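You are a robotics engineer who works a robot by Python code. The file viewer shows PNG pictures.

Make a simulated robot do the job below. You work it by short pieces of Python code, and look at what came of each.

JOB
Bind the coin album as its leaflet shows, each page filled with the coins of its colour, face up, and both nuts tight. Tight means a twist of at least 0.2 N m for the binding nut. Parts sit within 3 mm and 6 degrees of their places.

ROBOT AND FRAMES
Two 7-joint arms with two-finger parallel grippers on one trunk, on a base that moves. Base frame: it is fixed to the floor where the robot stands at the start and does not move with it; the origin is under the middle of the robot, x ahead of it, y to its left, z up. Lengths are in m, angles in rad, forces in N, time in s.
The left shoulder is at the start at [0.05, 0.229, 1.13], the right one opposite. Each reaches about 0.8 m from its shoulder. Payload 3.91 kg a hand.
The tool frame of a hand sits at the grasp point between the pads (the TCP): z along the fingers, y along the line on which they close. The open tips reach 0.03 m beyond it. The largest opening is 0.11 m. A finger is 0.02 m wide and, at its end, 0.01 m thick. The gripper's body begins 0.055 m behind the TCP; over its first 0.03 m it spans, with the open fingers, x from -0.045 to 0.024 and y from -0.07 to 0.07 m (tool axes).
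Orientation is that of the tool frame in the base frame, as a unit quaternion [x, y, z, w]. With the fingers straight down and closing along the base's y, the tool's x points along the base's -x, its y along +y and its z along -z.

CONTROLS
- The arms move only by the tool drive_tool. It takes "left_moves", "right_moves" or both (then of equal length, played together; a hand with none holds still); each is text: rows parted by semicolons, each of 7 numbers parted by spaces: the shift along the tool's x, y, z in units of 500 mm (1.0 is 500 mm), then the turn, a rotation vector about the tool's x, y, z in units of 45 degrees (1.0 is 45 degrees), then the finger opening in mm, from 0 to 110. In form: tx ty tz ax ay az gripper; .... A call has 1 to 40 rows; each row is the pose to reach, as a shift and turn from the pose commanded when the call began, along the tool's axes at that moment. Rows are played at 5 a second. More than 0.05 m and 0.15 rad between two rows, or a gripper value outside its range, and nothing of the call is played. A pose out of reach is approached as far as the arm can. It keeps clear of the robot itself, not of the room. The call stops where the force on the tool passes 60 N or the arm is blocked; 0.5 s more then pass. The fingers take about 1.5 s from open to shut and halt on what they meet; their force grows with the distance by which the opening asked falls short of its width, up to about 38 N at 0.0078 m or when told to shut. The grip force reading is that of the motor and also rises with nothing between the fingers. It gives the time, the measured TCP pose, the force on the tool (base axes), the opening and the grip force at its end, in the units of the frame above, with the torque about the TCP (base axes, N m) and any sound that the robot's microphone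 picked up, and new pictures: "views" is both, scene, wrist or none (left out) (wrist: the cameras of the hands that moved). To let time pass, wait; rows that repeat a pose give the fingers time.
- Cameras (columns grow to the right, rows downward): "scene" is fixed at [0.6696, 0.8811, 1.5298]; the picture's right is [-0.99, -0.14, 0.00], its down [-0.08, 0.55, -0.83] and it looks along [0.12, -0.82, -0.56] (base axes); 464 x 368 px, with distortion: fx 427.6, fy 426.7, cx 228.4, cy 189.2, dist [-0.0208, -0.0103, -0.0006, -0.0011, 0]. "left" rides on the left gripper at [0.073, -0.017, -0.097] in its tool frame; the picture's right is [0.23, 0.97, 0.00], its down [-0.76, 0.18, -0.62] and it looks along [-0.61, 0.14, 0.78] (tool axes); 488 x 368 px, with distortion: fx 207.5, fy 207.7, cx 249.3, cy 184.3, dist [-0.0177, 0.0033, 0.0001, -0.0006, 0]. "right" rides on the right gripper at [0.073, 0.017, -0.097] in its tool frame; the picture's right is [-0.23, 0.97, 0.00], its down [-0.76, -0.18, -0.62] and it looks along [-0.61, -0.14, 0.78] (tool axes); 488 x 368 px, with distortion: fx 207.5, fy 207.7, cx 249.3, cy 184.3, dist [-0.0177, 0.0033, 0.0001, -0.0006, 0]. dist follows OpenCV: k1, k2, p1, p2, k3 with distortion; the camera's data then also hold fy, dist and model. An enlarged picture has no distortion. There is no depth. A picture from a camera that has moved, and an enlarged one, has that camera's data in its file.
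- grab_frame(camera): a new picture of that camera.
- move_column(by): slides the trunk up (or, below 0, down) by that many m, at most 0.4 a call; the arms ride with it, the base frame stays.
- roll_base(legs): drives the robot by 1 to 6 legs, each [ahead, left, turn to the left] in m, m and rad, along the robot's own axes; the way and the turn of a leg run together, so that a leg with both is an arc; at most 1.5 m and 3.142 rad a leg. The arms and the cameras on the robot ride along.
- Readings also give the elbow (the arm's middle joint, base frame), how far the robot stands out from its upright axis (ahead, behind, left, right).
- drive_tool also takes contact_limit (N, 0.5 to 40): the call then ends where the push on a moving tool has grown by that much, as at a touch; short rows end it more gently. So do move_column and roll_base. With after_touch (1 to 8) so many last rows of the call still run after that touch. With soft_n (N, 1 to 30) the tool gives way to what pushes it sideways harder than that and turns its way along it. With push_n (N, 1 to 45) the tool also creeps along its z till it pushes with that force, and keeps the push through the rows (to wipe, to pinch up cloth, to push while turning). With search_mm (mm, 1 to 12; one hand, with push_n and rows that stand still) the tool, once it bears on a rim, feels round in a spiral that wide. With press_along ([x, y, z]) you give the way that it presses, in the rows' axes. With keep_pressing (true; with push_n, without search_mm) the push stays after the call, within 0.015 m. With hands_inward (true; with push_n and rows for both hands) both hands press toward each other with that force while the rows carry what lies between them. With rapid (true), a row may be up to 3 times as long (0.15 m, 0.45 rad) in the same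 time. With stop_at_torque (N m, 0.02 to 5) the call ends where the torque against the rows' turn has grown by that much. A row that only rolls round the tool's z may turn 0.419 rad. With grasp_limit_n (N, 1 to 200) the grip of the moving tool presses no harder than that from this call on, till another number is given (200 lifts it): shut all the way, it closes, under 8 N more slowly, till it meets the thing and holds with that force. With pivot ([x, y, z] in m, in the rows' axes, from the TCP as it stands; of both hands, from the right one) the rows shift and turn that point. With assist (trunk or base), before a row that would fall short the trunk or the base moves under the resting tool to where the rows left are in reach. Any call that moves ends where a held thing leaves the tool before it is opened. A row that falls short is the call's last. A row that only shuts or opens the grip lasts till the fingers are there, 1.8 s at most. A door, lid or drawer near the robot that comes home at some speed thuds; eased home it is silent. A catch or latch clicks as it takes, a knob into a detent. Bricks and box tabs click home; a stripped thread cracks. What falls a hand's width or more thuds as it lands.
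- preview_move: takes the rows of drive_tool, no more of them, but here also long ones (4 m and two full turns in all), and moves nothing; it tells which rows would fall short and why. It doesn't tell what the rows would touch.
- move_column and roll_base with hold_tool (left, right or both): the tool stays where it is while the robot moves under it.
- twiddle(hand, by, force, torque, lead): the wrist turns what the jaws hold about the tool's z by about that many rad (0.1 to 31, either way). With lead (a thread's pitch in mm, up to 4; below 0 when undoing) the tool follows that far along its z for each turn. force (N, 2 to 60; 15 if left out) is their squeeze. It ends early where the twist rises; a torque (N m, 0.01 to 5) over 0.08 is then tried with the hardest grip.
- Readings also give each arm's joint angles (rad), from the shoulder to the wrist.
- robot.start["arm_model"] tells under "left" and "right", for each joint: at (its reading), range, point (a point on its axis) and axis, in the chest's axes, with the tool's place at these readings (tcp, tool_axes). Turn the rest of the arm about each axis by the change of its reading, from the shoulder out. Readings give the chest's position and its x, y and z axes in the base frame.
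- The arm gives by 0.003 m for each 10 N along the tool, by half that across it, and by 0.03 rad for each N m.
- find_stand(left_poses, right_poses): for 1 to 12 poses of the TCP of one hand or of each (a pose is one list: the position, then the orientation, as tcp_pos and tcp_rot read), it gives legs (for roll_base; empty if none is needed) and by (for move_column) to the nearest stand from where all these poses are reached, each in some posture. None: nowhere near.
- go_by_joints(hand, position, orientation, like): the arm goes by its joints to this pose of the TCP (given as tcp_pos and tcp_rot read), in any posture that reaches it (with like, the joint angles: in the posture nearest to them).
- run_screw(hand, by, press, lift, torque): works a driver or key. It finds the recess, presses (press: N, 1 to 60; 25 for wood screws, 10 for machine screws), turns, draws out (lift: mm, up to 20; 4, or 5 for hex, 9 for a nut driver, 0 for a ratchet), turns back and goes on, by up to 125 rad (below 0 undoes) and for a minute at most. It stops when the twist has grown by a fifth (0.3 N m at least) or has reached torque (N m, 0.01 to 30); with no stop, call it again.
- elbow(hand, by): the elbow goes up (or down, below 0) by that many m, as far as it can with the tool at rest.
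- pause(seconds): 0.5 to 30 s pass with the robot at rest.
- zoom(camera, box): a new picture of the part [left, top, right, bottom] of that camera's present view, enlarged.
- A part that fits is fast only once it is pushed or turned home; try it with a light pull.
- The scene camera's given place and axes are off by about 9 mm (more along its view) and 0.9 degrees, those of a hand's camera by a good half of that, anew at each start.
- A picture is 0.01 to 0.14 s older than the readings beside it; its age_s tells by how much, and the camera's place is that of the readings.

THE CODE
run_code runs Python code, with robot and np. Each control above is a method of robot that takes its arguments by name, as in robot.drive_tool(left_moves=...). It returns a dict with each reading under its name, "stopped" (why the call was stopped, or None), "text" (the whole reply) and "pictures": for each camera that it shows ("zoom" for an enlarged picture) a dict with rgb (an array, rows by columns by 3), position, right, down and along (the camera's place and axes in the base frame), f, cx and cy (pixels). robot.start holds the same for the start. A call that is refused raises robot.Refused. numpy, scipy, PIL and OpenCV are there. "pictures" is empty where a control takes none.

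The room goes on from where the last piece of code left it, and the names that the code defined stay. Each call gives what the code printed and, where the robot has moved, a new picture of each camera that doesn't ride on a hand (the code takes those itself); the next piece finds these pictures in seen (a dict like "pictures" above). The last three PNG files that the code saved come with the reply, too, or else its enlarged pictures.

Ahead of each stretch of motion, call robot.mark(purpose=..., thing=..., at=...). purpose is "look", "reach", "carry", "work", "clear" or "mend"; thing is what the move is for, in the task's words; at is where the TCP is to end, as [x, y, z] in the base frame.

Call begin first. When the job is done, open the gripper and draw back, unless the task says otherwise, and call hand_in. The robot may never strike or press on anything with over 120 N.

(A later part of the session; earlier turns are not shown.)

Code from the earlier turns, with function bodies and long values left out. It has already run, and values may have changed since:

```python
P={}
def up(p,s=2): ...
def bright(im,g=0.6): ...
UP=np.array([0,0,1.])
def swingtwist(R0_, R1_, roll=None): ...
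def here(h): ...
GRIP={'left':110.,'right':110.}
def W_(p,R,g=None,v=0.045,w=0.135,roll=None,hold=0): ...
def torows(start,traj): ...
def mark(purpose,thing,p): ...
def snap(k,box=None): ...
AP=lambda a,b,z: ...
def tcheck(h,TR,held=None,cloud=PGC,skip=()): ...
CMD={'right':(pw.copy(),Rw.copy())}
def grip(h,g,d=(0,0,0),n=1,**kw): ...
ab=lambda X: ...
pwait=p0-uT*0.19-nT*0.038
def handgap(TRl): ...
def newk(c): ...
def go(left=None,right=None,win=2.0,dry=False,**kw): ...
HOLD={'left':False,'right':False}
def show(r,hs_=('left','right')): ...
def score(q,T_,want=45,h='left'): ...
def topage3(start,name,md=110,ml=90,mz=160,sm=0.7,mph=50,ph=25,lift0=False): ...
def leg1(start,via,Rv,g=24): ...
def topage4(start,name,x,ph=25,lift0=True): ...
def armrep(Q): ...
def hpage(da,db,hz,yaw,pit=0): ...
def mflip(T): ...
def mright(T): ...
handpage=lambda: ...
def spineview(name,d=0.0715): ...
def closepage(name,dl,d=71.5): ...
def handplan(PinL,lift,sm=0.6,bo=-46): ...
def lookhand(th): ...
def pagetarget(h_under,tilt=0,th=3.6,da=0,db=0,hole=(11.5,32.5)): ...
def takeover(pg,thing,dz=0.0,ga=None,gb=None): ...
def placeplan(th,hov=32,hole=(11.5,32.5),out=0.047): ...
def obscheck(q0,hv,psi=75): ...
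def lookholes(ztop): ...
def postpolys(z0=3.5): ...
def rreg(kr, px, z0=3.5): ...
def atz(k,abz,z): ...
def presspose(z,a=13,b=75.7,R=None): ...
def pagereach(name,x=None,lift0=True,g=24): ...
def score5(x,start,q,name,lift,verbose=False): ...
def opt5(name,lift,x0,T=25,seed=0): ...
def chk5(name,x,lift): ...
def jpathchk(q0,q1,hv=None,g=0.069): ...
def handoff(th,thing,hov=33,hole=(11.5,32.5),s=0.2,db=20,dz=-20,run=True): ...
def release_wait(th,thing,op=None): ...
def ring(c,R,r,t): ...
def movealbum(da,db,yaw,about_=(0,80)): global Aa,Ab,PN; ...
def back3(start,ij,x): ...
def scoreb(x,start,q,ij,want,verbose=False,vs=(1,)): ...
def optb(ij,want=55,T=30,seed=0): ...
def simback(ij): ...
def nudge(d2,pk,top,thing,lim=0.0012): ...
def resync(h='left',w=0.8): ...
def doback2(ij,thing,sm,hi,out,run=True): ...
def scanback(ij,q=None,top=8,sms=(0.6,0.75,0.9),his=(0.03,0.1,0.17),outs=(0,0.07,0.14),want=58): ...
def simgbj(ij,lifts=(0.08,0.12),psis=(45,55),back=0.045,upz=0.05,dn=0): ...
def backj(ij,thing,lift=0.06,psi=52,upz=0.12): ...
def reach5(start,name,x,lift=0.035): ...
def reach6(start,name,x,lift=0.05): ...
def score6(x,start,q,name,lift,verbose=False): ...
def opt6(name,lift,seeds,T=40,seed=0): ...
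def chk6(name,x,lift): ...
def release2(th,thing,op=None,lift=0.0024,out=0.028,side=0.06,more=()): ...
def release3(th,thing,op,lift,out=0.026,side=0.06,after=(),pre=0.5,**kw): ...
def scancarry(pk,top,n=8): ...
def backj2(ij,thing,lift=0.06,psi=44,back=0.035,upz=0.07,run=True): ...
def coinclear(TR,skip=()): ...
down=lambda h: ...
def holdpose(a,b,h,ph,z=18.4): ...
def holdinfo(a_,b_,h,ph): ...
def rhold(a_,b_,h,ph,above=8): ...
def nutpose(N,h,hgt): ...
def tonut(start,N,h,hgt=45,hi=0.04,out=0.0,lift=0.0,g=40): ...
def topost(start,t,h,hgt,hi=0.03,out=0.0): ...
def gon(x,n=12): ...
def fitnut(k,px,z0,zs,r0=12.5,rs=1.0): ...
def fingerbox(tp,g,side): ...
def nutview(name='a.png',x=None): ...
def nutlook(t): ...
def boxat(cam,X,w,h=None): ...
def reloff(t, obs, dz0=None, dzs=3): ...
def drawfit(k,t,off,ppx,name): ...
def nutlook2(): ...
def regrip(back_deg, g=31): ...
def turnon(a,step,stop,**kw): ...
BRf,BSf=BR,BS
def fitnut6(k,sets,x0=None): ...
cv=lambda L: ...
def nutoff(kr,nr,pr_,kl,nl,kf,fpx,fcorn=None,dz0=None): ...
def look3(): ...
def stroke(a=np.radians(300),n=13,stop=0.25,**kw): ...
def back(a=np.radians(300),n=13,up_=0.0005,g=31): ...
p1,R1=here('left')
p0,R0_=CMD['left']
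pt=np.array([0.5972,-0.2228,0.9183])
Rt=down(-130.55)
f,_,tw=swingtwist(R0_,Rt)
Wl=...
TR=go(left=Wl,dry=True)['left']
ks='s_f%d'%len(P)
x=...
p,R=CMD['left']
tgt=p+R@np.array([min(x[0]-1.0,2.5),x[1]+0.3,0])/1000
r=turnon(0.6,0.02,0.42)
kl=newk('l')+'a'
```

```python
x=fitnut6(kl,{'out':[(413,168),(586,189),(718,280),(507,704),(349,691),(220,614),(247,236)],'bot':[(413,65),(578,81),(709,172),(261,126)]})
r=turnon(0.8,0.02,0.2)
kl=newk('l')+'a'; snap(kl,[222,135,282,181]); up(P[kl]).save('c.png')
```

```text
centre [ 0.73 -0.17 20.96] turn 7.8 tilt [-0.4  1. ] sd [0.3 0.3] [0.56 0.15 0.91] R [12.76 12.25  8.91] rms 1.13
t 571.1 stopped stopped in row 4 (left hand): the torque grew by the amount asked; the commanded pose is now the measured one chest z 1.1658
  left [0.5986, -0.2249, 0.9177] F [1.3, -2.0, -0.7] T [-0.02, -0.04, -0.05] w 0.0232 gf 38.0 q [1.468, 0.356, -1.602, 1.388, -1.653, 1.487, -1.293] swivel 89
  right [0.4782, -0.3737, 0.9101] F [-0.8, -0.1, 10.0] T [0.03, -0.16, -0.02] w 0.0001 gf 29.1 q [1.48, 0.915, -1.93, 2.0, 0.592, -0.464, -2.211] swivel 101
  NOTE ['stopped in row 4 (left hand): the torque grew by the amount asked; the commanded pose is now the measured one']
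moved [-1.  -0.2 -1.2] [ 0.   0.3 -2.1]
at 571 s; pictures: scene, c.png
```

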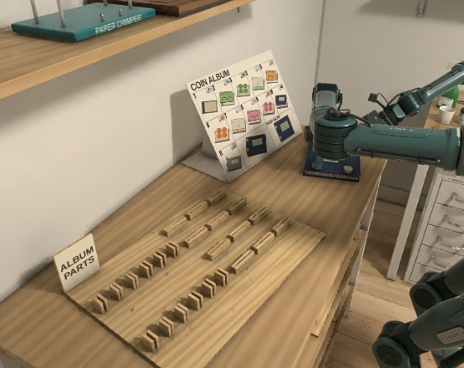

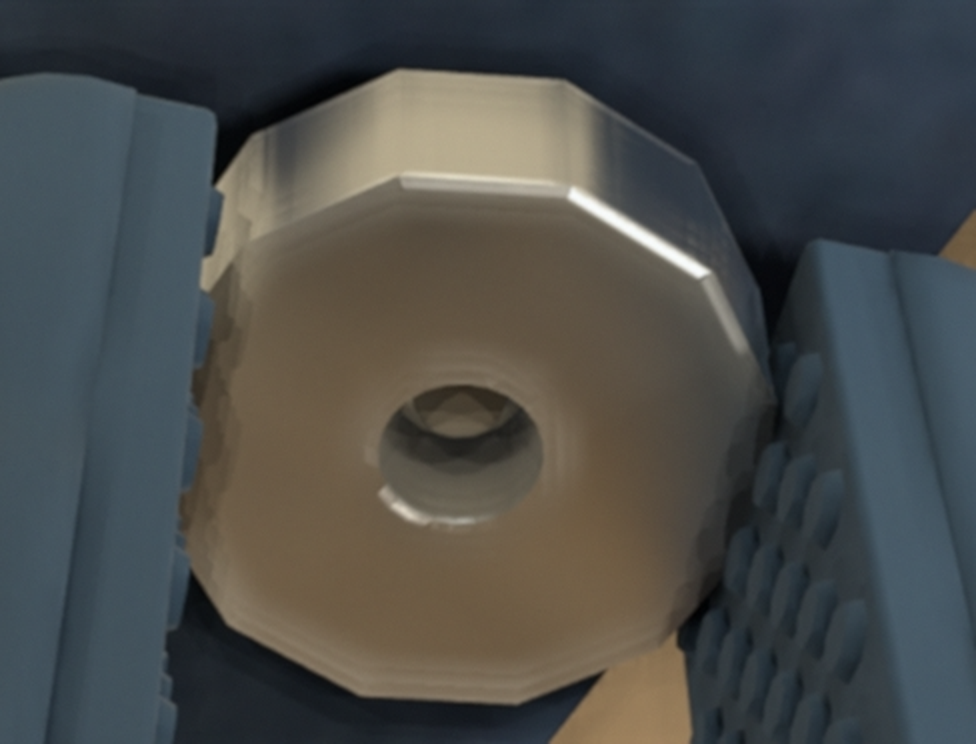

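```python
p1,R1=here('left'); CMD['left']=(p1,R1); HOLD['left']=False
pr,Rr=here('right'); CMD['right']=(pr,Rr); GRIP['right']=0
pl_end=np.array([0.52,0.06,1.04]); pr_end=np.array([0.35,-0.40,0.99])
GRIP['left']=37
Wl=[W_(p1+UP*0.03,R1,40,v=0.018),W_(p1+UP*0.085+np.array([-0.02,0.08,0]),R1,55),W_(pl_end,R1,70)]
Wr=[W_(pr+UP*0.02+np.array([-0.005,0,0]),Rr,5,v=0.012),W_(pr_end,Rr,70)]
TR=go(left=Wl,right=Wr,dry=True); tcheck('left',TR['left']); tcheck('right',TR['right'])
mark('clear','the bound album',pl_end)
grip('left',37)
r=go(left=Wl,right=Wr)
ks='s_end%d'%len(P); snap(ks,boxat('scene',AP(95,75,18),84)); bright(up(P[ks]),0.75).save('a.png')
kr=newk('r'); snap(kr); bright(up(P[kr]),0.75).save('b.png')
ks2='s_end%d'%len(P); snap(ks2,boxat('scene',AP(10,75,12),64)); bright(up(P[ks2]),0.75).save('c.png')
```

```text
11 rows; every row is in reach
left hand (0.036, 'table', 0) wrist (0.154, 'table', 0)
right hand (0.029, 'table', 0) wrist (0.092, 'table', 0)
t 571.8 stopped None chest z 1.1658
  left [0.5989, -0.2248, 0.9175] F [0.1, -1.2, 0.2] T [-0.03, 0.02, -0.01] w 0.0373 gf 0.2 q [1.468, 0.356, -1.602, 1.388, -1.655, 1.485, -1.293] swivel 89
t 575.3 stopped None chest z 1.1658
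  left [0.5174, 0.0609, 1.0384] F [0.8, -0.4, -0.2] T [0.02, -0.01, -0.01] w 0.0703 gf 0.0 q [1.646, 1.316, -1.377, 2.417, -1.36, 1.733, -1.21] swivel 84
  right [0.3496, -0.4, 0.9862] F [0.3, -0.1, 0.1] T [0.0, 0.0, -0.04] w 0.0698 gf 0.0 q [1.845, 1.449, -2.105, 2.388, 1.075, -0.522, -2.733] swivel 97
  left rows 11, miss mm [-2.5  0.  -0.6] deg [ 0.09 -0.24 -0.06]
  right rows 11, miss mm [-0.3 -0.7 -3.5] deg [-0.09  0.77 -0.22]
at 575 s; pictures: scene, a.png, b.png, c.png
```

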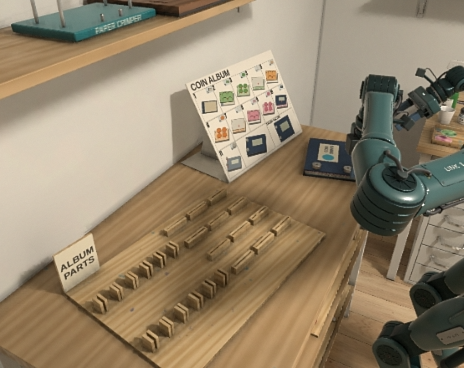

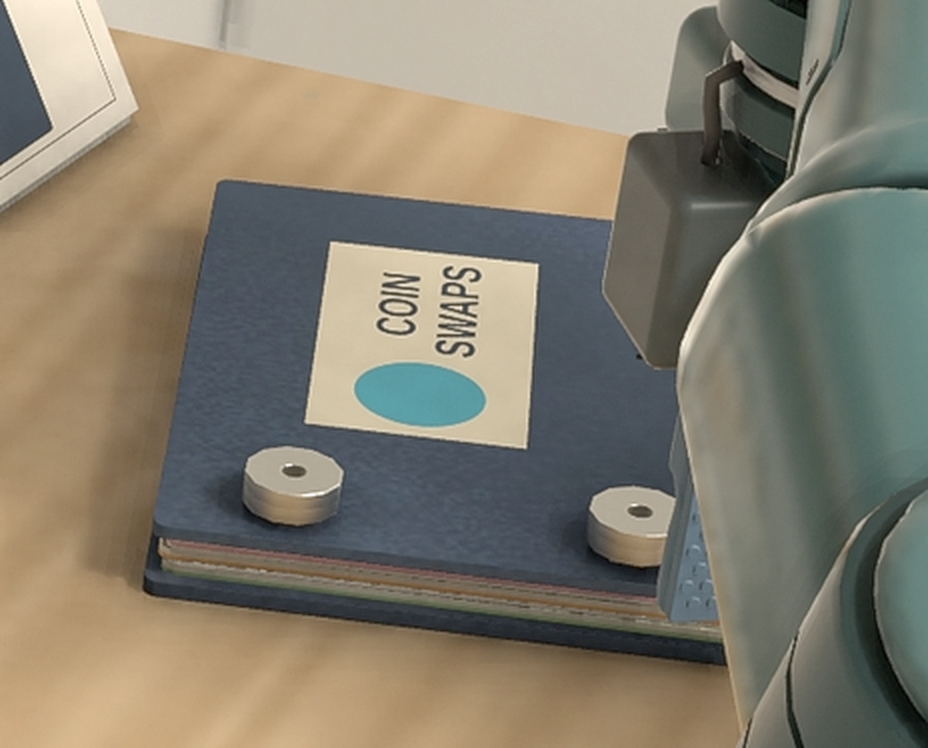

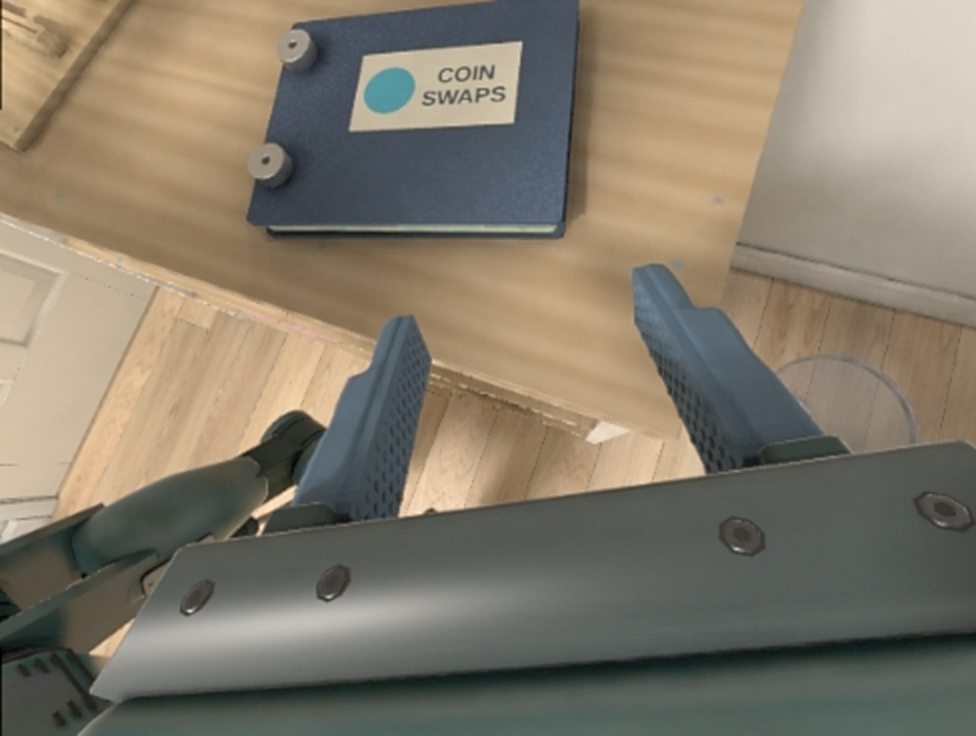

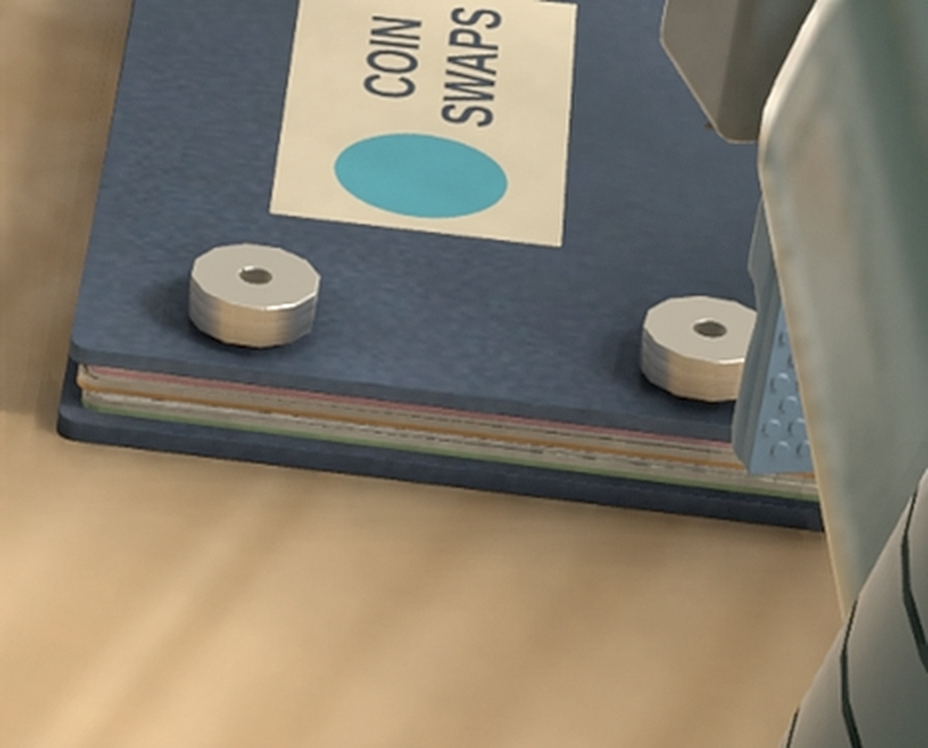

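```python
k1=newk('r')+'a'; snap(k1,[115,0,300,140]); bright(up(P[k1]),0.75).save('a.png')
k2='s_leaf%d'%len(P); snap(k2,[178,45,312,190]); bright(up(P[k2]),0.9).save('b.png')
k3=newk('l'); snap(k3); bright(up(P[k3]),0.75).save('c.png')
```

```text
at 575 s; pictures: a.png, b.png, c.png
```

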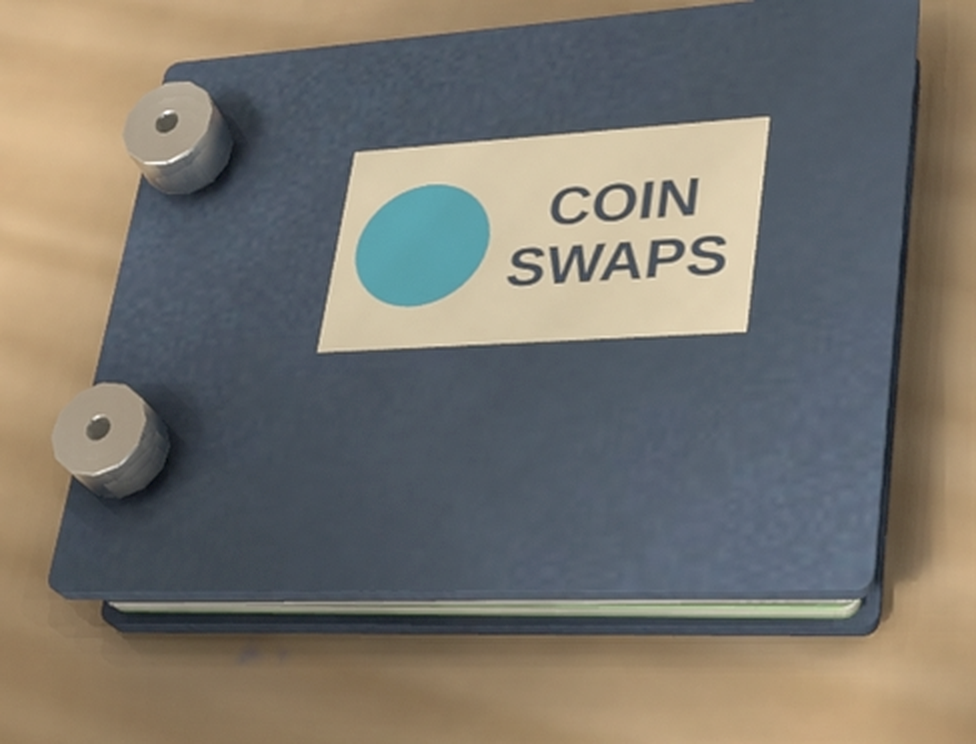

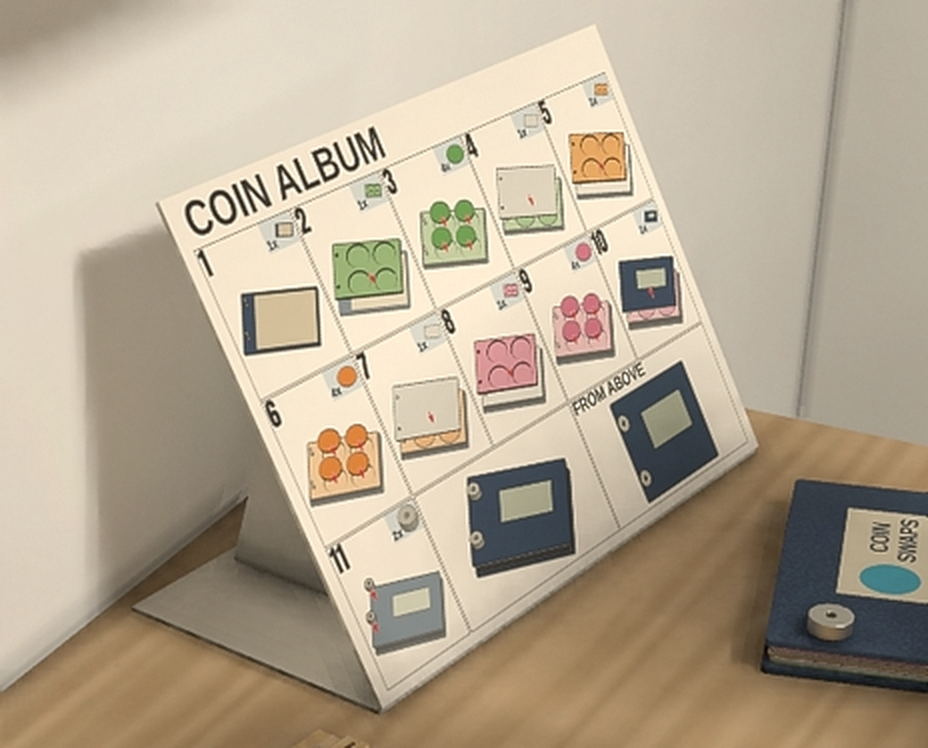

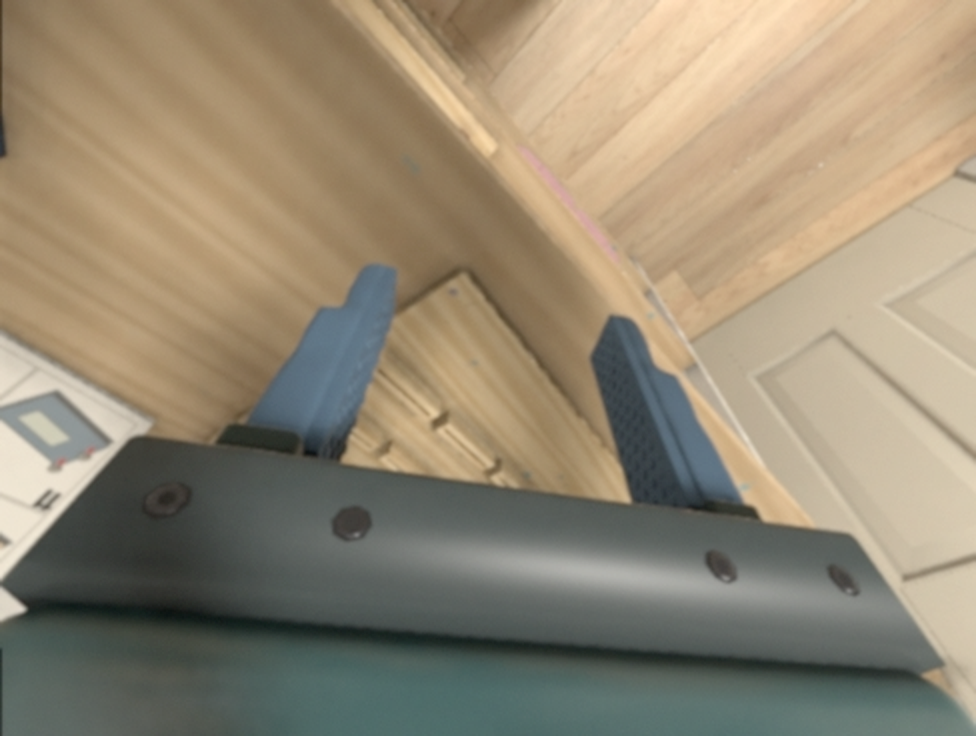

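Request:
hand_in()

```text
Handed in.
```

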